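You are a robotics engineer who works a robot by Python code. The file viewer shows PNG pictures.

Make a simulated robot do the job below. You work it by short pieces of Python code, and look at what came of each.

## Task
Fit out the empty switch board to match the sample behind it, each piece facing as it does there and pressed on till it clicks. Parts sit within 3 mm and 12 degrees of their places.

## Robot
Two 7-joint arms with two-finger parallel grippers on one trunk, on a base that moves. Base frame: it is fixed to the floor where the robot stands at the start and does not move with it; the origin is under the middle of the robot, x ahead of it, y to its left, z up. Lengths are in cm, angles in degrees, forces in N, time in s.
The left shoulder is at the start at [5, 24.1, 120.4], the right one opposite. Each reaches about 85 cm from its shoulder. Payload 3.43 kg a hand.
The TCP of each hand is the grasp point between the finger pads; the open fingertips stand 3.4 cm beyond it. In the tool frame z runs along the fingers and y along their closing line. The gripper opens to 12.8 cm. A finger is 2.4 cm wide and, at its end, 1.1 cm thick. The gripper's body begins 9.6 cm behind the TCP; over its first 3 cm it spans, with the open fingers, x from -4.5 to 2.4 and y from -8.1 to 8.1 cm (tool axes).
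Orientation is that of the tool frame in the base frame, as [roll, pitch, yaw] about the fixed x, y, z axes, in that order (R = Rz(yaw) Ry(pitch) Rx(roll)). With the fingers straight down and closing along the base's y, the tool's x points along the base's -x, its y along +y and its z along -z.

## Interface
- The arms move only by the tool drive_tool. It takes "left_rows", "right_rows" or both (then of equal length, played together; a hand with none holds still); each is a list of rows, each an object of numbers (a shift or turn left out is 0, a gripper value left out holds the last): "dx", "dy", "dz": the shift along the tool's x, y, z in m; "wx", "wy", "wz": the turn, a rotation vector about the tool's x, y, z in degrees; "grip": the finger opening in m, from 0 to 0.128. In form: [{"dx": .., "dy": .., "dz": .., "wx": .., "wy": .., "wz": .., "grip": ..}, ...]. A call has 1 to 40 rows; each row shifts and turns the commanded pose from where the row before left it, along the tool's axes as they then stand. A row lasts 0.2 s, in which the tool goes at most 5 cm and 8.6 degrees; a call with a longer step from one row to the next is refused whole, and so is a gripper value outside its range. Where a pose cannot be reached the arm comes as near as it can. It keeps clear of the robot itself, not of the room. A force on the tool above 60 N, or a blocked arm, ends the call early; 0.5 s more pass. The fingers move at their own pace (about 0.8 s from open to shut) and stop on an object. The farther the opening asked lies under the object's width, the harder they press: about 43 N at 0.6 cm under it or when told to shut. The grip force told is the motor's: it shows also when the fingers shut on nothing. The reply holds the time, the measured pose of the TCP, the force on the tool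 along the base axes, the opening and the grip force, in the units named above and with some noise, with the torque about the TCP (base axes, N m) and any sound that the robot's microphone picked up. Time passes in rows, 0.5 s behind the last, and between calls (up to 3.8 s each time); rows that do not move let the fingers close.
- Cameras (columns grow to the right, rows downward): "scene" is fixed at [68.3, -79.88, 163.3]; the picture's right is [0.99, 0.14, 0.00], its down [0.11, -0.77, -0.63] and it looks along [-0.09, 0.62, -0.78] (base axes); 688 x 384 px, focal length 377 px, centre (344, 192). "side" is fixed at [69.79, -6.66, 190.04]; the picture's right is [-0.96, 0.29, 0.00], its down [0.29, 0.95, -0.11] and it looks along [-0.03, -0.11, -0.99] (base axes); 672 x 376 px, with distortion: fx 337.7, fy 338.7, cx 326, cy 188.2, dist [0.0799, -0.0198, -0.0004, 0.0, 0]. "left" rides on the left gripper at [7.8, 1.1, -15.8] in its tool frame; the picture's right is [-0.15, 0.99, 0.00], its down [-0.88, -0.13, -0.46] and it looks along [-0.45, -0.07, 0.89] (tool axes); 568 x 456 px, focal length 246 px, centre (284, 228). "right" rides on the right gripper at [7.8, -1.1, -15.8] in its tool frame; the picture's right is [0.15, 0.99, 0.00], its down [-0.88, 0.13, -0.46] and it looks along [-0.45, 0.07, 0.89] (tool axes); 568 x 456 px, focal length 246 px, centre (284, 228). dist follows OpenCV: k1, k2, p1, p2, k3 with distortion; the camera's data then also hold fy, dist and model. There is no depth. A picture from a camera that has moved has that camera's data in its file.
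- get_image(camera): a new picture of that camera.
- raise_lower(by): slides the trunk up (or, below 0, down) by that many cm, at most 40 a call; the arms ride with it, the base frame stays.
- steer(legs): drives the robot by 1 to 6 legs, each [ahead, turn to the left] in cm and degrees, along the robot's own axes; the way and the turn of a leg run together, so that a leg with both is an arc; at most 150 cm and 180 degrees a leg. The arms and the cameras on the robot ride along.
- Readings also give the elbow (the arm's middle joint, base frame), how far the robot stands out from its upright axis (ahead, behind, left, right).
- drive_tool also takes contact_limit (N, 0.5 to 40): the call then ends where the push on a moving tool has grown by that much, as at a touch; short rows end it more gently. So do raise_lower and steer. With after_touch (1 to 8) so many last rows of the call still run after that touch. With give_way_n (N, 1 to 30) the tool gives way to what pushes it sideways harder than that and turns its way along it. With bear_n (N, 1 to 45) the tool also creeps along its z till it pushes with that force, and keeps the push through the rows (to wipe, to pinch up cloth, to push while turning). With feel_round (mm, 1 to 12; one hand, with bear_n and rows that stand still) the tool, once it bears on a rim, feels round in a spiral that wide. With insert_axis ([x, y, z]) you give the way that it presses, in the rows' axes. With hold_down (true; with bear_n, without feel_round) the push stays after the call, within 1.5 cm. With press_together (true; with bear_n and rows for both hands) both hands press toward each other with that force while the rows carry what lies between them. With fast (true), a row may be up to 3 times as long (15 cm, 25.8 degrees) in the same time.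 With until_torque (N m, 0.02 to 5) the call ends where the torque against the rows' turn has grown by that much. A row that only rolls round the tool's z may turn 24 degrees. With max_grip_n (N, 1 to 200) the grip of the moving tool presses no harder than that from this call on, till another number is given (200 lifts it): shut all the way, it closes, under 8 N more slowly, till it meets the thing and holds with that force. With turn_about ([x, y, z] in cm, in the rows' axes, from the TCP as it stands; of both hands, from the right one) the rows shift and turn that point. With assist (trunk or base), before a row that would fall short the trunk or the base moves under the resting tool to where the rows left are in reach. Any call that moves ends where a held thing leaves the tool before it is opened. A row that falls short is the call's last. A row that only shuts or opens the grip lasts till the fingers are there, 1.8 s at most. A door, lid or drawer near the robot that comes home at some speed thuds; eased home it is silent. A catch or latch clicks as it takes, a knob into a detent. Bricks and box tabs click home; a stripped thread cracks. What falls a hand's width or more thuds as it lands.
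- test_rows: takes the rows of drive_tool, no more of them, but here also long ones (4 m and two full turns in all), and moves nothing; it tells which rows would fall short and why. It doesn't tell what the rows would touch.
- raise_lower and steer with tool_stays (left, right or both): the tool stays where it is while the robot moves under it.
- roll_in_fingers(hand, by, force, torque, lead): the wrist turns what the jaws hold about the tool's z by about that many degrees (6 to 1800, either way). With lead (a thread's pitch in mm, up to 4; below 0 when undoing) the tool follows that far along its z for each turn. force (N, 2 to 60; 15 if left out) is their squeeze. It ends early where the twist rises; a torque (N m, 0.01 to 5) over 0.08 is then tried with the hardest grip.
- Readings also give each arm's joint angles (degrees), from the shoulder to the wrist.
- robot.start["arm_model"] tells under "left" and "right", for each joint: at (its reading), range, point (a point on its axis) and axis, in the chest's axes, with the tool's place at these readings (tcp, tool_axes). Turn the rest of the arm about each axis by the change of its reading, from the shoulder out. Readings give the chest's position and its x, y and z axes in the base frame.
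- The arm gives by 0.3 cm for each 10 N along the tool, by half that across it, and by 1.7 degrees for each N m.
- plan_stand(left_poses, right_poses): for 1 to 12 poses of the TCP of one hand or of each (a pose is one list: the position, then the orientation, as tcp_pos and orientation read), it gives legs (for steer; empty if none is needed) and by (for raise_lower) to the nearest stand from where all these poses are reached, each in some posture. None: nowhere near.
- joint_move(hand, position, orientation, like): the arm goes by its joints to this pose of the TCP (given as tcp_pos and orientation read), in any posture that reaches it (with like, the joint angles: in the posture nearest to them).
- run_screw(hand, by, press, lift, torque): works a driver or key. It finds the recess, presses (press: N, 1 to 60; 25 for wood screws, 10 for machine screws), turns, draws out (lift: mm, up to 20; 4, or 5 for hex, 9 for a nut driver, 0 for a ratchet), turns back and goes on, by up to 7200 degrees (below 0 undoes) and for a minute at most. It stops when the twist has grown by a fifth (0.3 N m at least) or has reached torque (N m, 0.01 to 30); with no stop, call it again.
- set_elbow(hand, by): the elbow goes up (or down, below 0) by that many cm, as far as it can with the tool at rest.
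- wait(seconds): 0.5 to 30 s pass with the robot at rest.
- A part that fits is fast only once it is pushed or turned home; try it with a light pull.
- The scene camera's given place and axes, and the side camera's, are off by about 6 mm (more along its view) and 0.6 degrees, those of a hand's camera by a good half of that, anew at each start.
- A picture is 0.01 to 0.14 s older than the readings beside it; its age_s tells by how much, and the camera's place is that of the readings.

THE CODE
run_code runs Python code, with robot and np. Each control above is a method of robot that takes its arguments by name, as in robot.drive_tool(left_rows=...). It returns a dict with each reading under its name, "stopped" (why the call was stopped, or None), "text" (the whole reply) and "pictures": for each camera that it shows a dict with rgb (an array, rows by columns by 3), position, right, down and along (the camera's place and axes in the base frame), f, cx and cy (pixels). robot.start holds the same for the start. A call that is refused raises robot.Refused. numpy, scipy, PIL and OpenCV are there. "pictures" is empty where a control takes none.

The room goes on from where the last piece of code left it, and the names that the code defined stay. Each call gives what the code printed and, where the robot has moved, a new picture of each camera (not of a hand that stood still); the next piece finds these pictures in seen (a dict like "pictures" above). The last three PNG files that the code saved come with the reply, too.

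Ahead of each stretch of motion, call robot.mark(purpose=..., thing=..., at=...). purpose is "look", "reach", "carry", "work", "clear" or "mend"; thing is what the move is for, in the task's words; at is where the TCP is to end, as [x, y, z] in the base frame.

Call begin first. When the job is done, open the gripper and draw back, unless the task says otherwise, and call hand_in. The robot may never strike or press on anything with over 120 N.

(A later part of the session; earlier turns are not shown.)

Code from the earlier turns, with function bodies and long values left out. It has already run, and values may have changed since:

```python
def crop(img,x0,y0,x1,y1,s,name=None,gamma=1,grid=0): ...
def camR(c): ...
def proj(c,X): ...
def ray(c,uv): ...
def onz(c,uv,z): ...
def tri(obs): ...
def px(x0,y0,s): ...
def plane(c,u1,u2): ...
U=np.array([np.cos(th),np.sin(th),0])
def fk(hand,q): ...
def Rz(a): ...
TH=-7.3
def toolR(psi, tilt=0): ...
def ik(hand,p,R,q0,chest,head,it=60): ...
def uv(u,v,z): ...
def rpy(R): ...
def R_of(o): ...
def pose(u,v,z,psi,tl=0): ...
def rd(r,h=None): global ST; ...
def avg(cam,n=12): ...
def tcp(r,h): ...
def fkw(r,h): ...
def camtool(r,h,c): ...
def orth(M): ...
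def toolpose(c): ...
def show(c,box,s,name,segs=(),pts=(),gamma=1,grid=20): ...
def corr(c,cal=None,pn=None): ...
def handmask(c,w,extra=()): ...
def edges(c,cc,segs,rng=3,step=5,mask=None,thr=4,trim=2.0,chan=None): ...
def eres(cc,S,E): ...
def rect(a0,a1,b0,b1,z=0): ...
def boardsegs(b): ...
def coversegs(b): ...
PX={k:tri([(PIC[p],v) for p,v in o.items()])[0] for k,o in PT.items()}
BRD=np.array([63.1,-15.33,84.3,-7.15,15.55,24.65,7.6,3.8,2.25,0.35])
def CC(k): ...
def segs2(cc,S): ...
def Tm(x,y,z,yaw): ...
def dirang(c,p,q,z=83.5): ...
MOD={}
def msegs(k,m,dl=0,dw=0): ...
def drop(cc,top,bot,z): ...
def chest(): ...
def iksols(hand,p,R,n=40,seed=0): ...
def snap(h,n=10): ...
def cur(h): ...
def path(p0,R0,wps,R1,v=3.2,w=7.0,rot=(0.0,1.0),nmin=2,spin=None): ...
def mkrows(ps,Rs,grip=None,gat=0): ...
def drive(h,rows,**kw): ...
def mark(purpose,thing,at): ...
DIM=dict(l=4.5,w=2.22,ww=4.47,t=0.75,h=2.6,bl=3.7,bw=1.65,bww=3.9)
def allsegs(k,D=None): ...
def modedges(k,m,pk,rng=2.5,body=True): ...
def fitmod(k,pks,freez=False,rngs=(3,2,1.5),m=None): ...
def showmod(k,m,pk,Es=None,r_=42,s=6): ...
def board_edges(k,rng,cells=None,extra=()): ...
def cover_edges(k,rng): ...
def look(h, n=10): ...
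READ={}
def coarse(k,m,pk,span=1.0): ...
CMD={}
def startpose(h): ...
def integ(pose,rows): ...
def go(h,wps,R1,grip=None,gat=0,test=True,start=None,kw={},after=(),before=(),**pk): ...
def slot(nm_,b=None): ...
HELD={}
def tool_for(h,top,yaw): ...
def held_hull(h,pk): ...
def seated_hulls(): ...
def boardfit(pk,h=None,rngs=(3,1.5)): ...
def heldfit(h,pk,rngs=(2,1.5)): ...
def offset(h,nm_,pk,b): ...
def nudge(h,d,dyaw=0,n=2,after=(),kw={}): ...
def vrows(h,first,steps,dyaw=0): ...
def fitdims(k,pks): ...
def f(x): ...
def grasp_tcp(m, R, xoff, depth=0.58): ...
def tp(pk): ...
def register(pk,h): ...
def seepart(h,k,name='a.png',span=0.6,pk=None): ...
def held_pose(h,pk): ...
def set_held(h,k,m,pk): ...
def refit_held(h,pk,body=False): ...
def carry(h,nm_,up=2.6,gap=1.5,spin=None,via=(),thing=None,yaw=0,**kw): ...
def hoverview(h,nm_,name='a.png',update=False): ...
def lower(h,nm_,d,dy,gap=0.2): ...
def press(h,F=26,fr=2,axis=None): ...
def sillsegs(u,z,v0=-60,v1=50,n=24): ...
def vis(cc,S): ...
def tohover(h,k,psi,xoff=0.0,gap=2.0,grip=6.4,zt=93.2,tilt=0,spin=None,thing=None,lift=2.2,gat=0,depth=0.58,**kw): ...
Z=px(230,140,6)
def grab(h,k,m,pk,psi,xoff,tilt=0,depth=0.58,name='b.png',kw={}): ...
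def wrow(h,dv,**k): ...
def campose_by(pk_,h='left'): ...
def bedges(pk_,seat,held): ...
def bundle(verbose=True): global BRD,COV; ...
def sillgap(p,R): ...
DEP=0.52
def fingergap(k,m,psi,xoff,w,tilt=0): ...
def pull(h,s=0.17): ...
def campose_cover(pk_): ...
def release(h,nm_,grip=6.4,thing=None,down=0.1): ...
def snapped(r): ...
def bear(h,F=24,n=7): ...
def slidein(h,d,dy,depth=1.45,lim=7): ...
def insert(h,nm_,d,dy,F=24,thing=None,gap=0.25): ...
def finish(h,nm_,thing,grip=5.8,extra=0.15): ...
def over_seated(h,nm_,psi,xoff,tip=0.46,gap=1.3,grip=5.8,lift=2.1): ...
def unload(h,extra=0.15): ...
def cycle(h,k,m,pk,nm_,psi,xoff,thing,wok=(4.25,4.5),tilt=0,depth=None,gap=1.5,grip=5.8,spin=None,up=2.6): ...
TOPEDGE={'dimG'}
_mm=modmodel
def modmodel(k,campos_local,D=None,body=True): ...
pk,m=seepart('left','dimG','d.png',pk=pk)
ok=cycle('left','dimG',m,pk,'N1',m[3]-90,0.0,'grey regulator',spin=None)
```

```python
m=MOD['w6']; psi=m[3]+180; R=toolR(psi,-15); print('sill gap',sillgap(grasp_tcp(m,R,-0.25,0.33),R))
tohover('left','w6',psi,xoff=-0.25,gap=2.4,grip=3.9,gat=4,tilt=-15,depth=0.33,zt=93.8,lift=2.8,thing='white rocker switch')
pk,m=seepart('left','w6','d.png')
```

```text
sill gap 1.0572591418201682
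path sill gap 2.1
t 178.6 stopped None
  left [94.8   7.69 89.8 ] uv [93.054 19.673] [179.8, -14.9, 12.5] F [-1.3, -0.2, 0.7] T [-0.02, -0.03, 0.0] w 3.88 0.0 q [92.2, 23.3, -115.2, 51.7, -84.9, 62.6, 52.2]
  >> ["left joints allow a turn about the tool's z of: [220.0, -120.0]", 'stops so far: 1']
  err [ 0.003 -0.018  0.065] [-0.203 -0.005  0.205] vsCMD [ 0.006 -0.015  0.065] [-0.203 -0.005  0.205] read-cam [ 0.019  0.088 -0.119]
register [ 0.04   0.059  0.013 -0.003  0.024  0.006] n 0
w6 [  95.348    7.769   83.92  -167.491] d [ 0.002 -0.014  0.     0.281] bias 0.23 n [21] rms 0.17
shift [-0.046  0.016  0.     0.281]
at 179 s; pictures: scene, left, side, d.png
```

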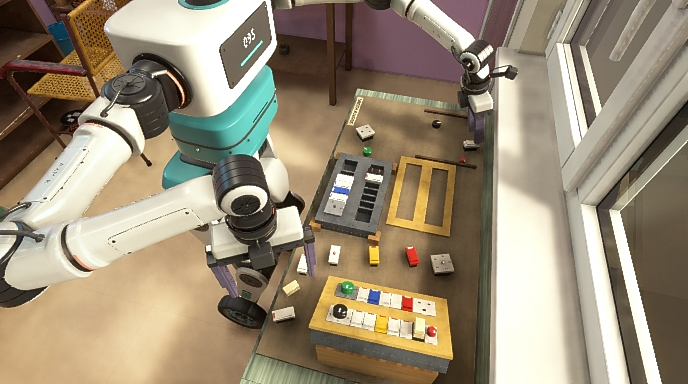

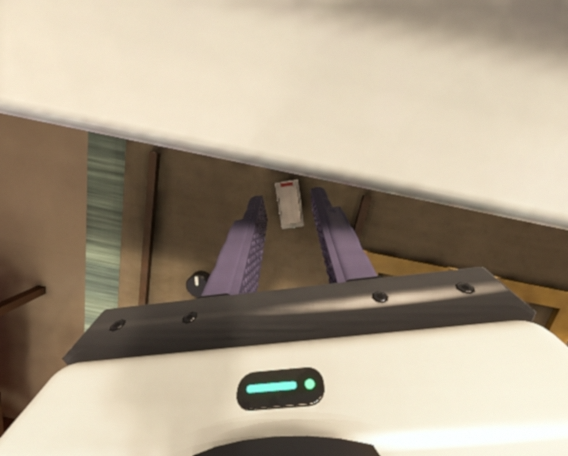

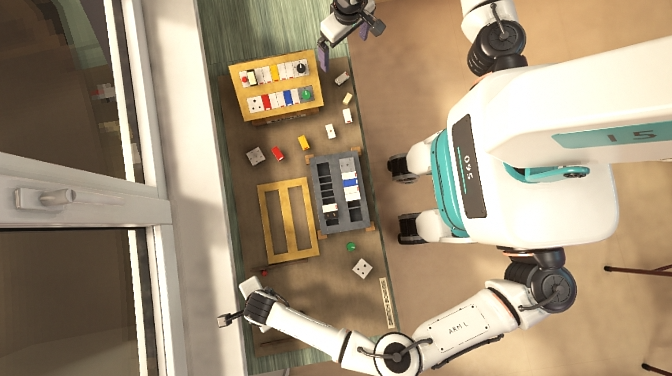

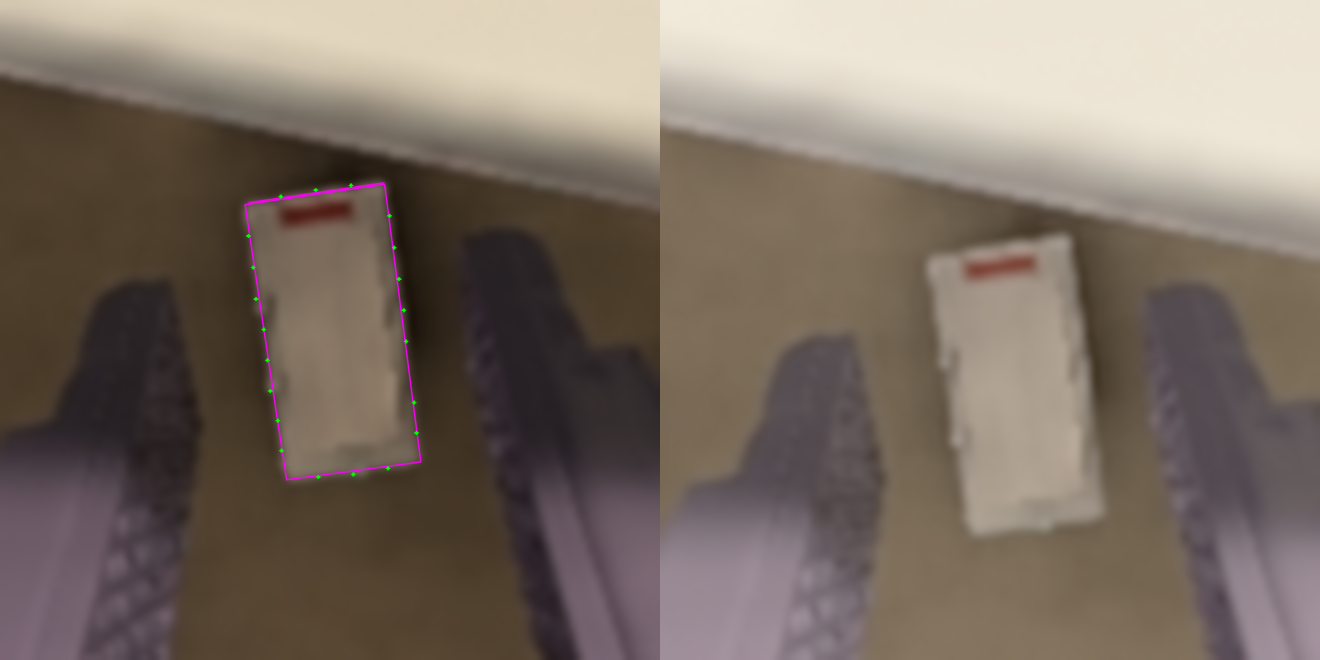

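```python
_go=go
def go(h,wps,R1,grip=None,gat=0,test=True,start=None,kw={},after=(),before=(),**pk):
    p0,R0=startpose(h) if start is None else start
    ps,Rs=path(p0,R0,wps,R1,**pk); g=min(sillgap(a,b_) for a,b_ in zip(ps,Rs)); assert g>0.55,('sill',g)
    return _go(h,wps,R1,grip,gat,test,(p0,R0),kw,after,before,**pk)
cc=CC(pk); print([round(float(onz(cc,q,97.7)@U),2) for q in [Z(0,128),Z(655,258)]])
psi=m[3]+180
pk=grab('left','w6',m,pk,psi,-0.25,tilt=-15,depth=0.34,kw=dict(contact_limit=12))
if pk and 1.9<ST['left_grip_width']<2.25:
    carry('left','F3',gap=1.2,up=3.0,spin=(BRD[3]-m[3])-360,thing='white rocker switch')
    pk,b,d,dy=hoverview('left','F3')
```

```text
[96.58, 96.63]
t 180.6 stopped None
  left [94.74  7.68 86.71] uv [92.996 19.656] [179.9, -15.0, 12.5] F [0.1, 1.0, 0.2] T [-0.03, 0.01, -0.04] w 2.05 43.3 q [88.8, 22.1, -115.5, 49.4, -85.7, 59.9, 52.1]
  >> ["left joints allow a turn about the tool's z of: [220.0, -120.0]", 'stops so far: 1']
  err [-0.149 -0.171 -0.033] [-0.143  0.015 -0.109] vsCMD [0. 0. 0.] [ 0. -0. -0.] read-cam [ 0.156  0.219 -0.121]
register [ 0.094  0.111  0.012  0.019 -0.014  0.029] n 0
held w6 [-0.083  0.     3.002] [180.     14.973 180.   ]
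held d(x,z,bias) [-0.097 -0.001  0.385] n 7 rms 0.18
held d(x,z,bias) [-0.001 -0.001  0.386] n 7 rms 0.13
[-0.174  0.     2.976] tip depth 0.3627173863022364
Traceback (most recent call last):
  File "code71", line 11, in <module>
    carry('left','F3',gap=1.2,up=3.0,spin=(BRD[3]-m[3])-360,thing='white rocker switch')
    ~~~~~^^^^^^^^^^^^^^^^^^^^^^^^^^^^^^^^^^^^^^^^^^^^^^^^^^^^^^^^^^^^^^^^^^^^^^^^^^^^^^^
  File "code44", line 7, in carry
    return go(h,wps,R1,rot=(0.2,0.9),spin=spin,after=[{}],**kw)
  File "code71", line 6, in go
    return _go(h,wps,R1,grip,gat,test,(p0,R0),kw,after,before,**pk)
  File "code28", line 16, in go
    t=robot.test_rows(**{h+'_rows':rows})['text']
      ~~~~~~~~~~~~~~~^^^^^^^^^^^^^^^^^^^^
Refused: the rows must be a list of 1 to 40 entries
at 181 s; pictures: scene, left, side, b.png
```

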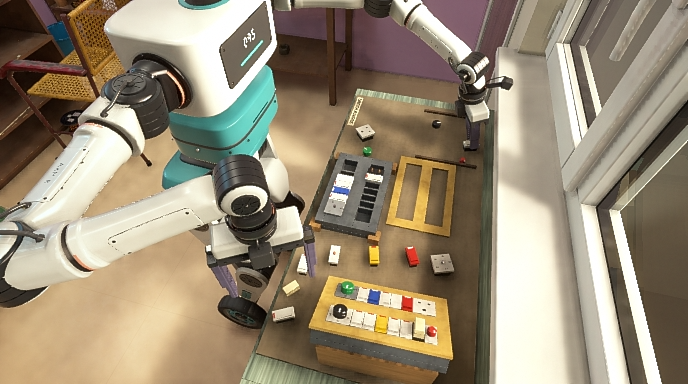

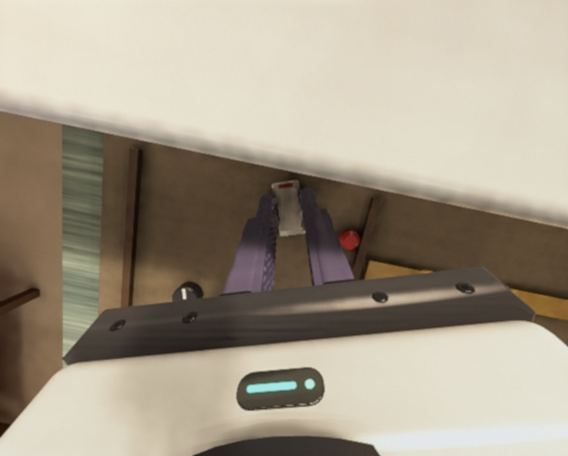

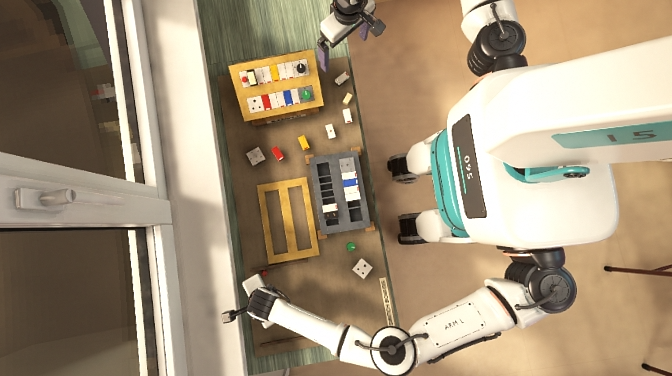

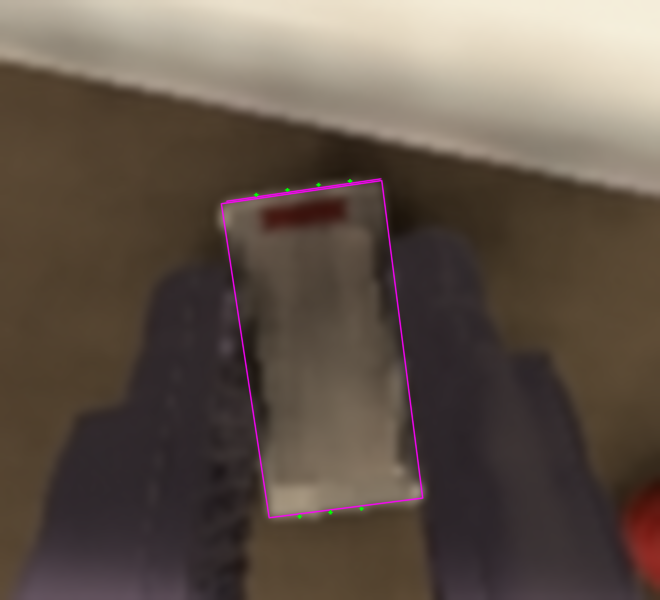

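```python
def carry(h,nm_,up=2.6,gap=1.5,spin=None,via=(),thing=None,yaw=0,rot=(0.2,0.9),**kw):
    k=HELD[h][0]; top=slot(nm_)+[0,0,DIM['h']+gap]; p1,R1=tool_for(h,top,BRD[3]+yaw); p0,R0=startpose(h)
    zt=p1[2]+up; d=p1-p0; d[2]=0
    mark('carry',thing or k,p1-[0,0,gap+1.7])
    wps=[p0+[0,0,2.8],np.r_[(p0+0.2*d)[:2],zt-0.8]]+list(via)+[np.r_[(p0+0.55*d)[:2],zt],np.r_[(p0+0.92*d)[:2],zt-1.0],p1]
    return go(h,wps,R1,rot=rot,spin=spin,after=[{}],**kw)
carry('left','F3',gap=1.2,up=3.0,spin=(BRD[3]-m[3])-360,thing='white rocker switch',w=8.4,rot=(0.15,0.94))
pk,b,d,dy=hoverview('left','F3')
```

```text
t 188.5 stopped None
  left [ 67.24 -18.12  91.45] uv [68.997 -9.429] [179.9, -15.0, 172.9] F [0.2, -0.5, -0.1] T [-0.02, 0.0, 0.02] w 2.05 42.9 q [87.5, 0.8, -99.7, 66.4, -74.5, 86.0, -113.3]
  >> ["left joints allow a turn about the tool's z of: [60.0, -300.0]", 'stops so far: 1']
  err [ 0.297  0.208 -0.067] [0.153 0.017 0.171] vsCMD [ 0.299  0.208 -0.066] [0.153 0.017 0.171] read-cam [-0.096 -0.09  -0.058]
moving picture 0.19583379
moving picture 0.19877821
board d [ 0.056  0.134 -0.01  -0.066] bias 0.01 n 138 rms 0.16
held d(x,z,bias) [-0.034 -0.001  0.269] n 7 rms 0.17
to pocket: du,dv,dz [-0.229 -0.122 -1.143] dyaw -0.24 tilt [ 0.037 -0.149]
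at 189 s; pictures: scene, left, side, a.png
```

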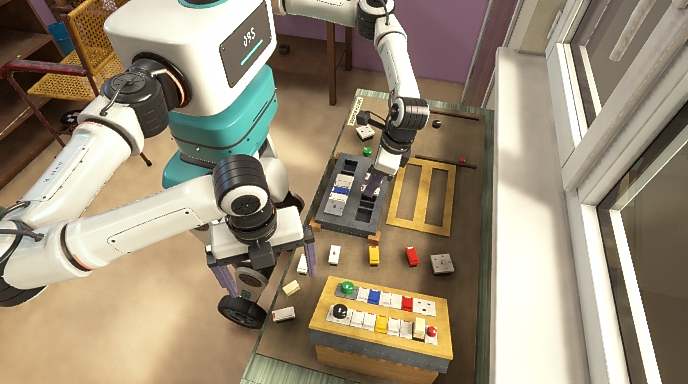

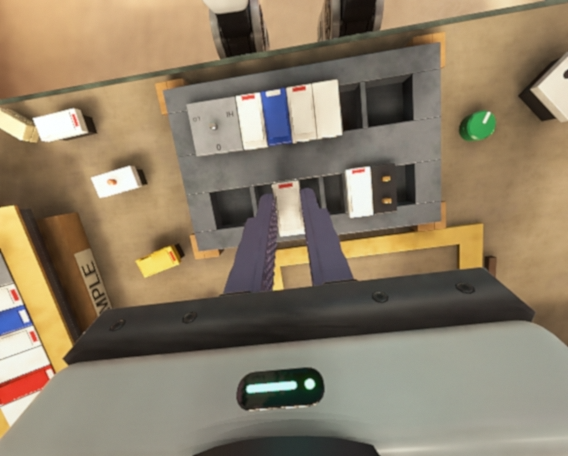

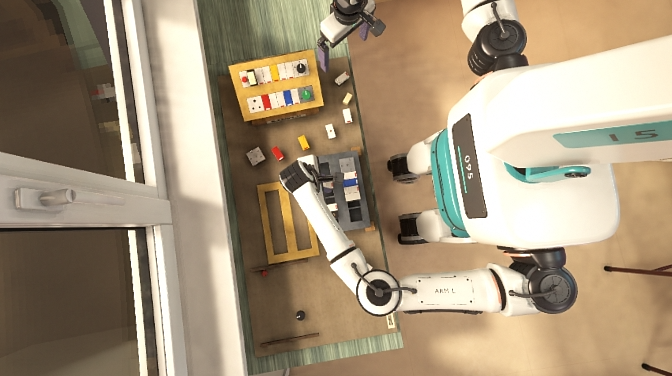

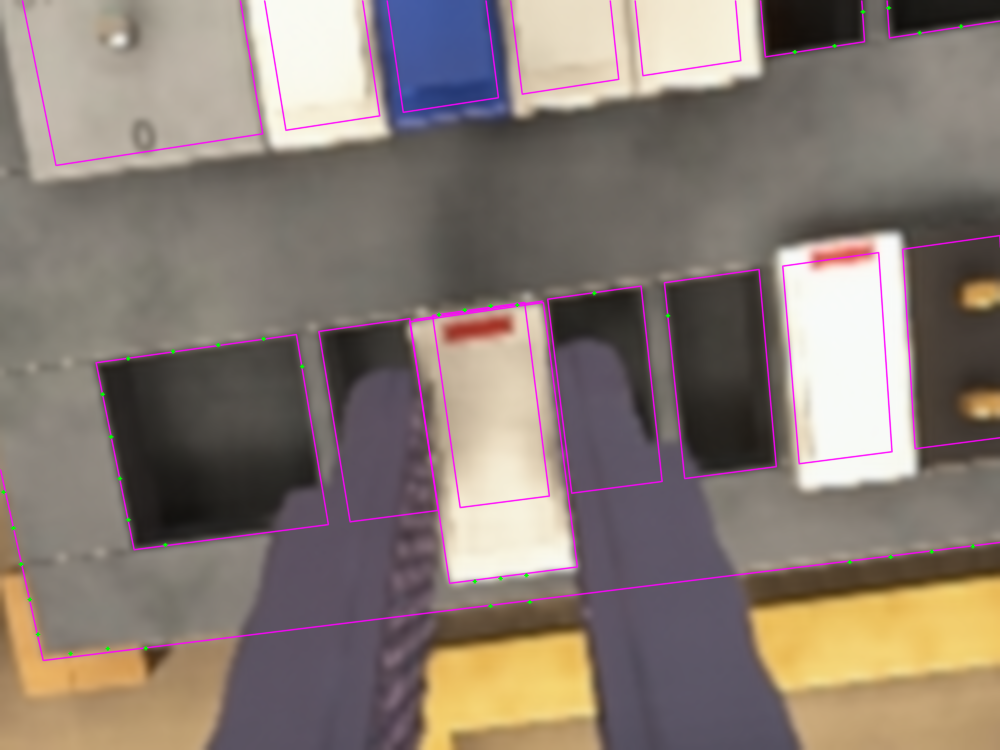

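```python
ok=insert('left','F3',d,dy,thing='white rocker switch') and finish('left','F3','white rocker switch',grip=3.4)
if ok:
    MOD['socket']=np.array([63.03,9.12,83.92,-145.8]); m=MOD['socket']
    tohover('left','socket',m[3]-90,xoff=0,gap=2.4,grip=6.0,gat=3,zt=93.4,lift=2.8,thing='socket')
    pk,m=seepart('left','socket','d.png')
```

```text
t 189.2 stopped None
  left [ 66.92 -18.18  90.5 ] uv [68.688 -9.529] [179.8, -15.1, 172.3] F [0.5, 0.0, -0.2] T [0.01, 0.0, -0.01] w 2.05 42.9 q [87.2, 0.6, -99.8, 66.6, -74.7, 85.8, -113.4]
  >> ["left joints allow a turn about the tool's z of: [60.0, -300.0]", 'stops so far: 1']
board d [ 0.04   0.069 -0.058 -0.047] bias 0.03 n 139 rms 0.18
held d(x,z,bias) [-0.028 -0.001  0.334] n 7 rms 0.15
to pocket: du,dv,dz [ 0.039  0.034 -0.276] dyaw 0.27 tilt [ 0.111 -0.163]
t 191.1 stopped stopped in row 7 (left hand): the force on the tool changed by as much as was asked; the commanded pose now lies on the row's line, as far along as the tool got
  left [ 66.96 -18.19  89.98] uv [68.729 -9.534] [179.8, -15.2, 172.9] F [-1.4, 0.9, -0.9] T [0.01, 0.09, -0.02] w 2.05 43.1 q [86.7, 0.6, -100.0, 66.2, -74.9, 85.5, -113.3]
  >> ["left joints allow a turn about the tool's z of: [60.0, -300.0]", 'stops so far: 1', "stopped in row 7 (left hand): the force on the tool changed by as much as was asked; the commanded pose now lies on the row's line, as far along as the tool got"]
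board d [ 0.109  0.094 -0.042  0.102] bias 0.05 n 143 rms 0.2
held d(x,z,bias) [-0.027 -0.001  0.356] n 7 rms 0.16
to pocket: du,dv,dz [ 0.021 -0.024  0.203] dyaw -0.17 tilt [ 0.154 -0.237]
t 194.6 stopped stopped in row 2 (left hand): it sank and bears again, or is held from two sides; the commanded pose is now the measured one
  left [ 66.88 -18.28  88.57] uv [68.661 -9.634] [179.9, -15.0, 172.9] F [-1.6, -0.4, 0.8] T [0.02, 0.04, 0.02] w 2.05 42.6 q [85.2, 0.4, -100.7, 65.6, -76.1, 84.2, -113.7]
  >> ["left joints allow a turn about the tool's z of: [60.0, -300.0]", 'the left tool went since the first touch: [-0.01, 0.01, -1.14]', 'heard: snap', 'stops so far: 1', 'stopped in row 2 (left hand): it sank and bears again, or is held from two sides; the commanded pose is now the measured one']
board d [0.06  0.04  0.007 0.056] bias 0.07 n 162 rms 0.19
held d(x,z,bias) [-0.039 -0.001  0.238] n 7 rms 0.12
to pocket: du,dv,dz [ 0.015 -0.017  1.752] dyaw -0.15 tilt [ 0.015 -0.049]
SNAP tip above board 0.4335448665920154
t 195.5 stopped None
  left [ 66.88 -18.28  88.57] uv [68.661 -9.634] [179.9, -15.0, 172.9] F [-3.0, -1.1, -1.6] T [0.01, 0.02, 0.01] w 2.05 42.6 q [85.2, 0.5, -100.7, 65.7, -76.1, 84.1, -113.6]
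  >> ["left joints allow a turn about the tool's z of: [60.0, -300.0]", 'stops so far: 1']
  pull force [-3.0, -1.1, -1.6]
  rose against the board by -0.001
t 196.6 stopped None
  left [ 67.   -18.15  88.6 ] uv [68.763 -9.49 ] [179.9, -15.0, 172.9] F [0.3, -0.1, -0.3] T [0.0, -0.03, -0.01] w 3.44 0.1 q [85.3, 0.4, -100.6, 65.6, -76.1, 84.2, -113.7]
  >> ["left joints allow a turn about the tool's z of: [60.0, -300.0]", 'stops so far: 1']
path sill gap 20.1
t 199.7 stopped None
  left [62.99  9.16 89.29] uv [61.316 17.09 ] [-179.5, 0.2, 124.3] F [-0.5, -0.2, -0.4] T [-0.03, -0.01, 0.0] w 6.05 0.1 q [91.2, 57.8, -106.9, 126.6, -98.8, 76.5, -156.2]
  >> ["left joints allow a turn about the tool's z of: [10.0, -330.0]", 'stops so far: 1']
  err [ 0.078  0.031 -0.196] [-0.457  0.22   0.109] vsCMD [ 0.079  0.028 -0.197] [-0.457  0.22   0.109] read-cam [-0.118  0.009 -0.234]
register [-0.015  0.028 -0.033  0.004  0.032 -0.004] n 0
socket [  63.119    9.257   83.92  -145.653] d [0.078 0.082 0.    4.147] bias 0.01 n [38] rms 0.27
shift [0.089 0.137 0.    0.147]
at 200 s; pictures: scene, left, side, a.png, d.png
```

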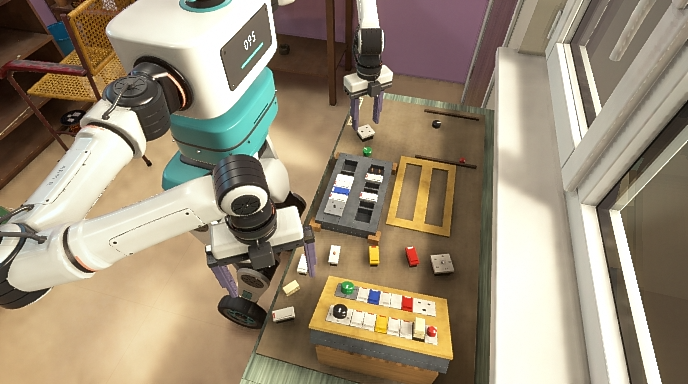

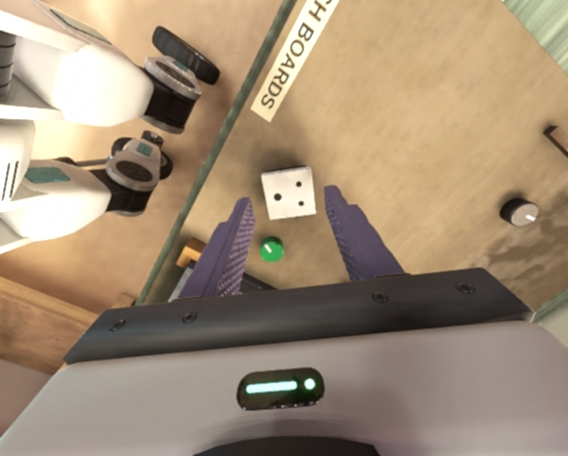

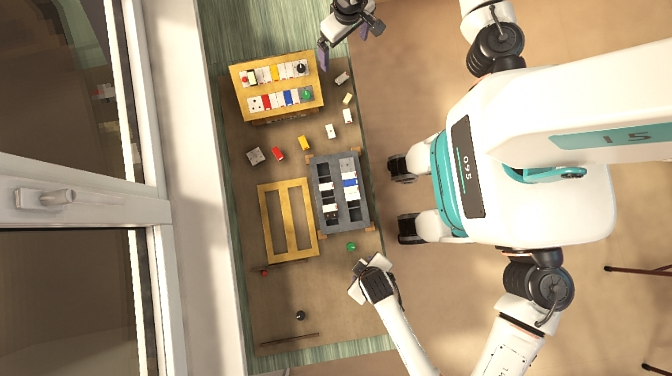

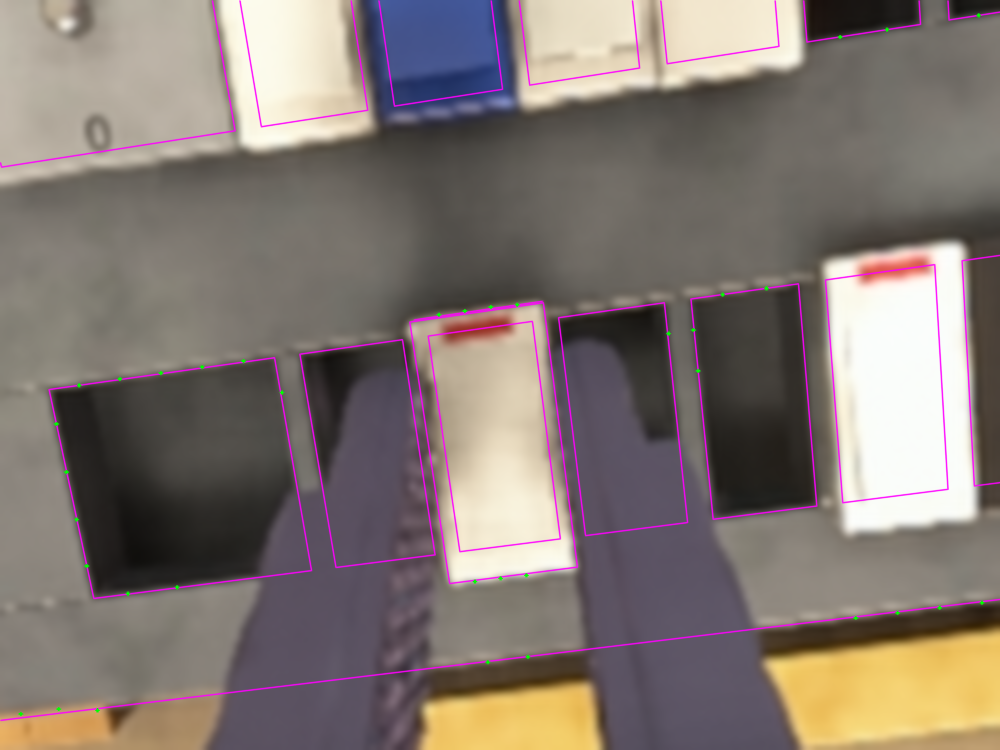

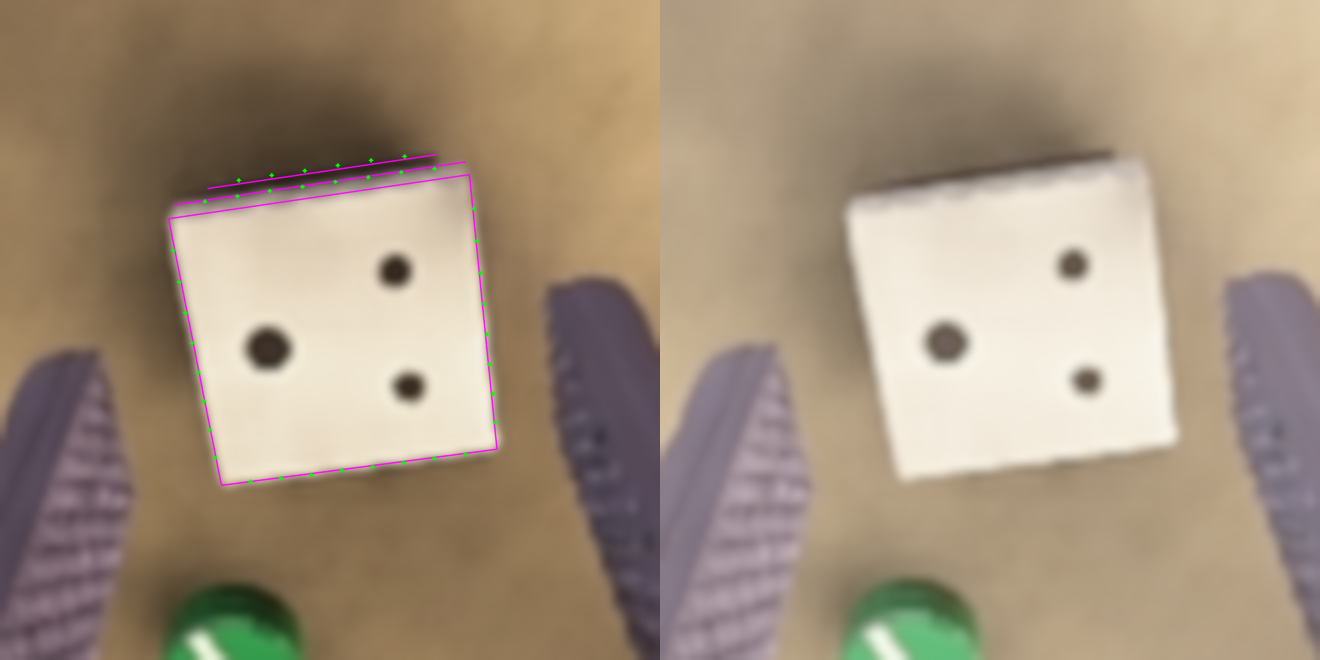

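```python
def cycle(h,k,m,pk,nm_,psi,xoff,thing,wok=(4.25,4.5),tilt=0,depth=None,gap=1.5,grip=5.8,spin=None,up=2.6,ckw={},gkw={}):
    pk=grab(h,k,m,pk,psi,xoff,tilt=tilt,depth=depth or DEP,kw=gkw)
    if not(pk and wok[0]<ST[h+'_grip_width']<wok[1]): print('BAD GRIP'); return False
    carry(h,nm_,thing=thing,gap=gap,spin=spin,up=up,**ckw)
    pk,b,d,dy=hoverview(h,nm_,'c.png')
    if np.hypot(d[0],d[1])>0.6 or abs(dy)>1.5 or not wok[0]<ST[h+'_grip_width']<wok[1]: print('BAD HOVER'); return False
    if not insert(h,nm_,d,dy,thing=thing): return False
    return finish(h,nm_,thing,grip=grip)
ok=cycle('left','socket',m,pk,'N7',m[3]-90,0.0,'socket',ckw=dict(w=8.4,rot=(0.15,0.92)),gap=1.2)
```

```text
t 202.1 stopped None
  left [63.02  9.17 86.68] uv [61.344 17.103] [-180.0, -0.1, 124.1] F [-0.3, -0.6, 0.1] T [-0.01, 0.0, 0.0] w 4.36 43.3 q [89.6, 55.9, -110.9, 124.9, -102.7, 72.9, -155.1]
  >> ["left joints allow a turn about the tool's z of: [20.0, -330.0]", 'stops so far: 1']
  err [-0.083 -0.182  0.041] [ 0.062  0.021 -0.17 ] vsCMD [-0.024 -0.134 -0.191] [-0.121  0.11  -0.126] read-cam [-0.016  0.094 -0.161]
register [ 0.026  0.062 -0.004  0.008  0.014 -0.031] n 0
held socket [0.063 0.    2.917] [-179.922    0.     -90.   ]
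held d(x,z,bias) [ 0.008 -0.     0.069] n 17 rms 0.06
held d(x,z,bias) [ 0.    -0.     0.068] n 17 rms 0.06
[0.072 0.    2.916] tip depth 0.48337738206031133
t 207.6 stopped None
  left [60.13 -6.97 91.5 ] uv [60.528  0.727] [179.7, -0.4, -97.3] F [0.1, -0.1, -0.8] T [-0.01, 0.03, -0.02] w 4.36 43.2 q [90.0, 25.8, -100.4, 116.8, -94.5, 80.5, 3.9]
  >> ["left joints allow a turn about the tool's z of: [170.0, -170.0]", 'stops so far: 1']
  err [-0.001  0.258  0.099] [-0.149  0.281  0.199] vsCMD [-0.036  0.131 -0.075] [-0.198  0.325  0.149] read-cam [-0.027 -0.154 -0.17 ]
board d [0.074 0.123 0.028 0.233] bias -0.1 n 107 rms 0.41
held d(x,z,bias) [ 0.004  0.    -0.129] n 17 rms 0.08
to pocket: du,dv,dz [ 0.084 -0.122 -1.271] dyaw 0.03 tilt [0.259 0.184]
t 208.5 stopped None
  left [60.14 -7.1  90.57] uv [60.555  0.599] [179.8, -0.4, -97.3] F [-0.1, 0.0, 0.3] T [0.0, -0.01, -0.03] w 4.36 42.7 q [88.9, 25.3, -101.2, 116.1, -96.0, 79.6, 3.9]
  >> ["left joints allow a turn about the tool's z of: [170.0, -170.0]", 'stops so far: 1']
board d [-0.052 -0.101 -0.082  0.23 ] bias 0.07 n 114 rms 0.37
held d(x,z,bias) [-0.001  0.    -0.053] n 17 rms 0.06
to pocket: du,dv,dz [-0.003 -0.001 -0.269] dyaw 0.21 tilt [0.211 0.284]
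t 210.7 stopped None
  left [60.   -7.13 88.78] uv [60.42   0.552] [-180.0, -0.3, -97.2] F [-0.1, 0.6, -0.8] T [0.0, 0.01, 0.03] w 4.36 43.1 q [87.1, 24.9, -102.7, 115.5, -98.5, 78.4, 4.3]
  >> ["left joints allow a turn about the tool's z of: [170.0, -170.0]", 'stops so far: 1']
board d [ 0.099 -0.019 -0.123  0.115] bias 0.17 n 114 rms 0.39
held d(x,z,bias) [ 0.002  0.    -0.004] n 8 rms 0.08
to pocket: du,dv,dz [0.024 0.011 1.385] dyaw 0.04 tilt [-0.065  0.203]
t 212.3 stopped None
  left [60.06 -7.15 88.48] uv [60.482  0.539] [-179.7, -0.2, -97.3] F [0.3, 4.0, 21.0] T [0.21, 0.05, 0.03] w 4.36 42.8 q [86.7, 24.8, -102.9, 115.2, -99.1, 78.4, 4.3]
  >> ["left joints allow a turn about the tool's z of: [170.0, -170.0]", 'heard: snap', 'stops so far: 1']
board d [-0.005 -0.023 -0.058  0.181] bias 0.19 n 113 rms 0.38
held d(x,z,bias) [ 0.001  0.    -0.003] n 8 rms 0.08
to pocket: du,dv,dz [-0.008 -0.031  1.675] dyaw 0.05 tilt [-0.347  0.063]
SNAP tip above board 0.39159308773618307
t 213.2 stopped None
  left [60.02 -7.15 88.49] uv [60.442  0.534] [-179.8, -0.2, -97.0] F [0.7, -0.7, -2.7] T [0.08, -0.12, 0.01] w 4.36 43.1 q [86.8, 24.9, -102.8, 115.5, -99.1, 78.4, 4.6]
  >> ["left joints allow a turn about the tool's z of: [170.0, -170.0]", 'stops so far: 1']
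  pull force [0.7, -0.7, -2.7]
  rose against the board by 0.001
t 214.2 stopped None
  left [60.08 -7.14 88.6 ] uv [60.5    0.552] [-179.8, -0.2, -97.0] F [0.0, 0.1, -0.1] T [0.03, 0.01, -0.01] w 5.78 0.1 q [86.8, 24.8, -102.8, 115.5, -99.0, 78.4, 4.6]
  >> ["left joints allow a turn about the tool's z of: [170.0, -170.0]", 'stops so far: 1']
at 214 s; pictures: scene, left, side, b.png, c.png, a.png
```

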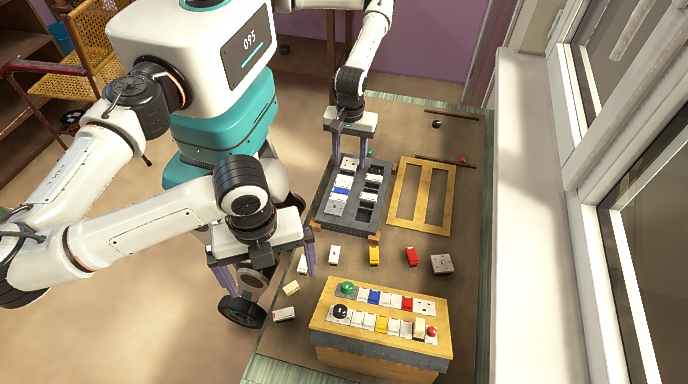

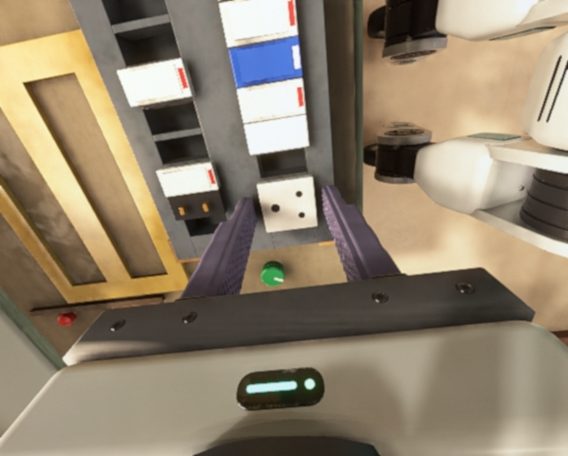

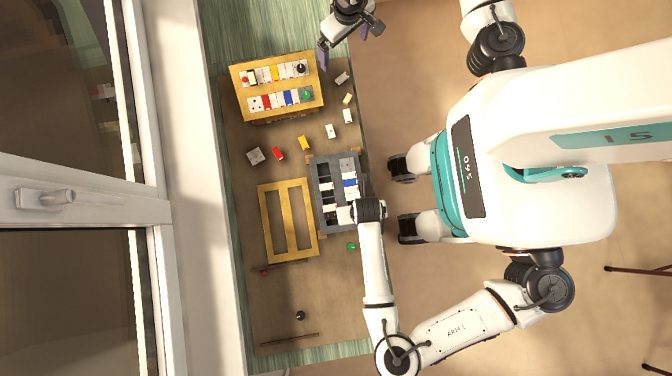

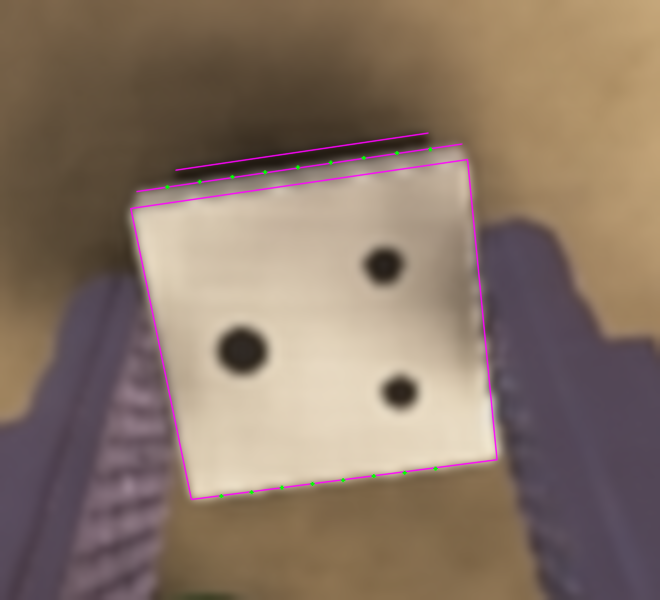

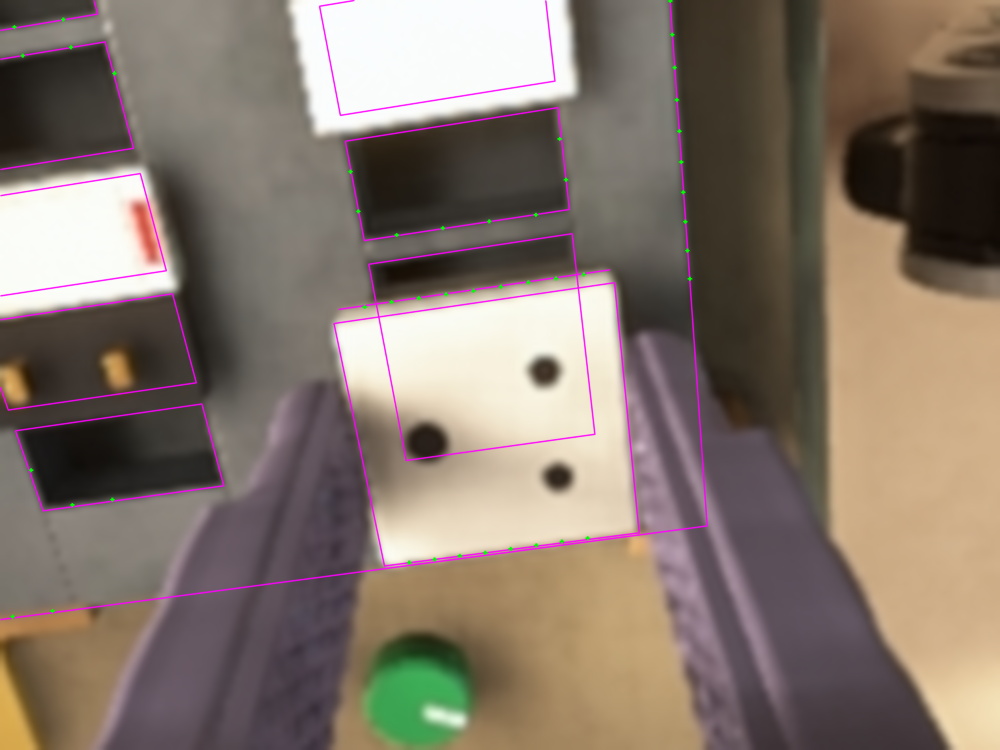

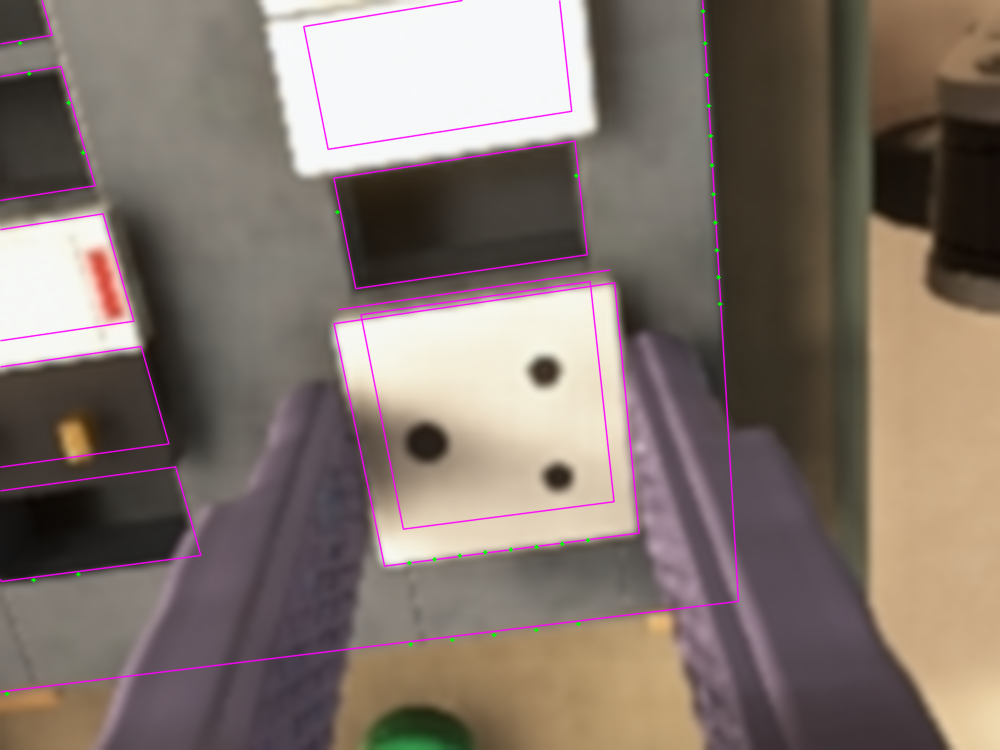

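```python
def go2(spec):
    rows={};tg={}
    for h,(wps,R1,grip,pk_) in spec.items():
        p0,R0=startpose(h); ps,Rs=path(p0,R0,wps,R1,**pk_); assert min(sillgap(a,b_) for a,b_ in zip(ps,Rs))>0.55
        rows[h]=mkrows(ps,Rs,grip); tg[h]=(ps[-1],Rs[-1]); CMD.setdefault(h,(p0,R0))
    n=max(len(r) for r in rows.values())+1
    for h in rows: rows[h]+=[{}]*(n-len(rows[h]))
    a={h+'_rows':r for h,r in rows.items()}; t=robot.test_rows(**a)['text']; print(t)
    if 'every row is in reach' not in t or 'short' in t: raise RuntimeError(t)
    r=robot.drive_tool(**a); rd(r)
    for h in rows: CMD[h]=integ(CMD[h],rows[h]); print(h,'err',cur(h)[0]-tg[h][0])
    return r
KN={k_:PX[k_]+[-0.2,-0.1,0.42] for k_ in ['green','black','lens','fuse']}; print(KN)
register('r2','right') if 'r2' in READ else None
for k_ in ['w1','w2','ind','yellow','red','dimW']: MOD[k_]=fitmod(k_,['r2'],rngs=(2,1.5))[0]
m=MOD['w1']; Rr=toolR(m[3]+90); tr=grasp_tcp(m,Rr,0.33,DEP)+[0,0,2.8]
p0=cur('left')[0]; tl=np.r_[KN['black'][:2],91.0]; dl=tl-p0; dl[2]=0
mark('reach','white rocker switch',tr-[0,0,2.8])
go2({'left':([p0+[0,0,2.8],np.r_[(p0+0.25*dl)[:2],93.8],np.r_[(p0+0.85*dl)[:2],93.3],tl],toolR(19+TH-90),4.4,dict(rot=(0.15,0.9))),
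     'right':([tr],Rr,6.0,dict(v=1.8))})
pk,m=seepart('right','w1','d.png')
```

```text
{'green': array([64.413,  1.808, 82.76 ]), 'black': array([85.29 , 17.054, 82.86 ]), 'lens': array([92.543,  1.789, 82.668]), 'fuse': array([ 51.284, -44.441,  83.093])}
w1 [ 51.29  -50.931  83.92   22.025] d [-0.028  0.088  0.    -1.274] bias -0.14 n [14] rms 0.26
w2 [ 53.243 -38.424  83.92  -94.607] d [-0.066  0.16  -0.     1.667] bias -0.12 n [18] rms 0.19
ind [ 60.079 -35.097  83.92  -90.328] d [-0.003  0.109  0.     2.11 ] bias -0.94 n [24] rms 0.31
yellow [ 69.35  -34.011  83.92  -82.9  ] d [-0.078  0.061 -0.    -0.258] bias -0.02 n [22] rms 0.1
red [ 78.419 -33.091  83.92  -72.327] d [-0.012 -0.076  0.    -1.607] bias 0.08 n [20] rms 0.24
dimW [ 85.389 -34.193  83.92   14.115] d [-0.075  0.065 -0.     0.415] bias 0.11 n [22] rms 0.11
every row is in reach
t 218.3 stopped None
  left [85.25 16.88 90.77] uv [82.414 27.575] [179.8, 0.2, -78.5] F [-0.3, -0.7, 0.8] T [-0.03, 0.01, 0.0] w 4.35 0.1 q [87.2, 45.1, -97.4, 70.4, -88.7, 80.9, -43.3]
  right [ 51.46 -51.22  89.43] uv [ 57.551 -44.266] [179.9, -0.3, 112.6] F [-0.9, 0.2, -0.1] T [0.0, 0.01, -0.02] w 5.99 0.0 q [64.8, 85.5, -79.0, 120.9, -98.7, 78.9, -86.3]
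left err [-0.029 -0.021 -0.113]
right err [-0.076 -0.194 -0.108]
register [ 0.049  0.084 -0.072  0.04  -0.01   0.071] n 0
w1 [ 51.177 -50.858  83.92   21.433] d [-0.061  0.05  -0.     1.409] bias -0.17 n [28] rms 0.14
shift [-0.113  0.072 -0.    -0.591]
at 218 s; pictures: scene, right, left, side, d.png
```

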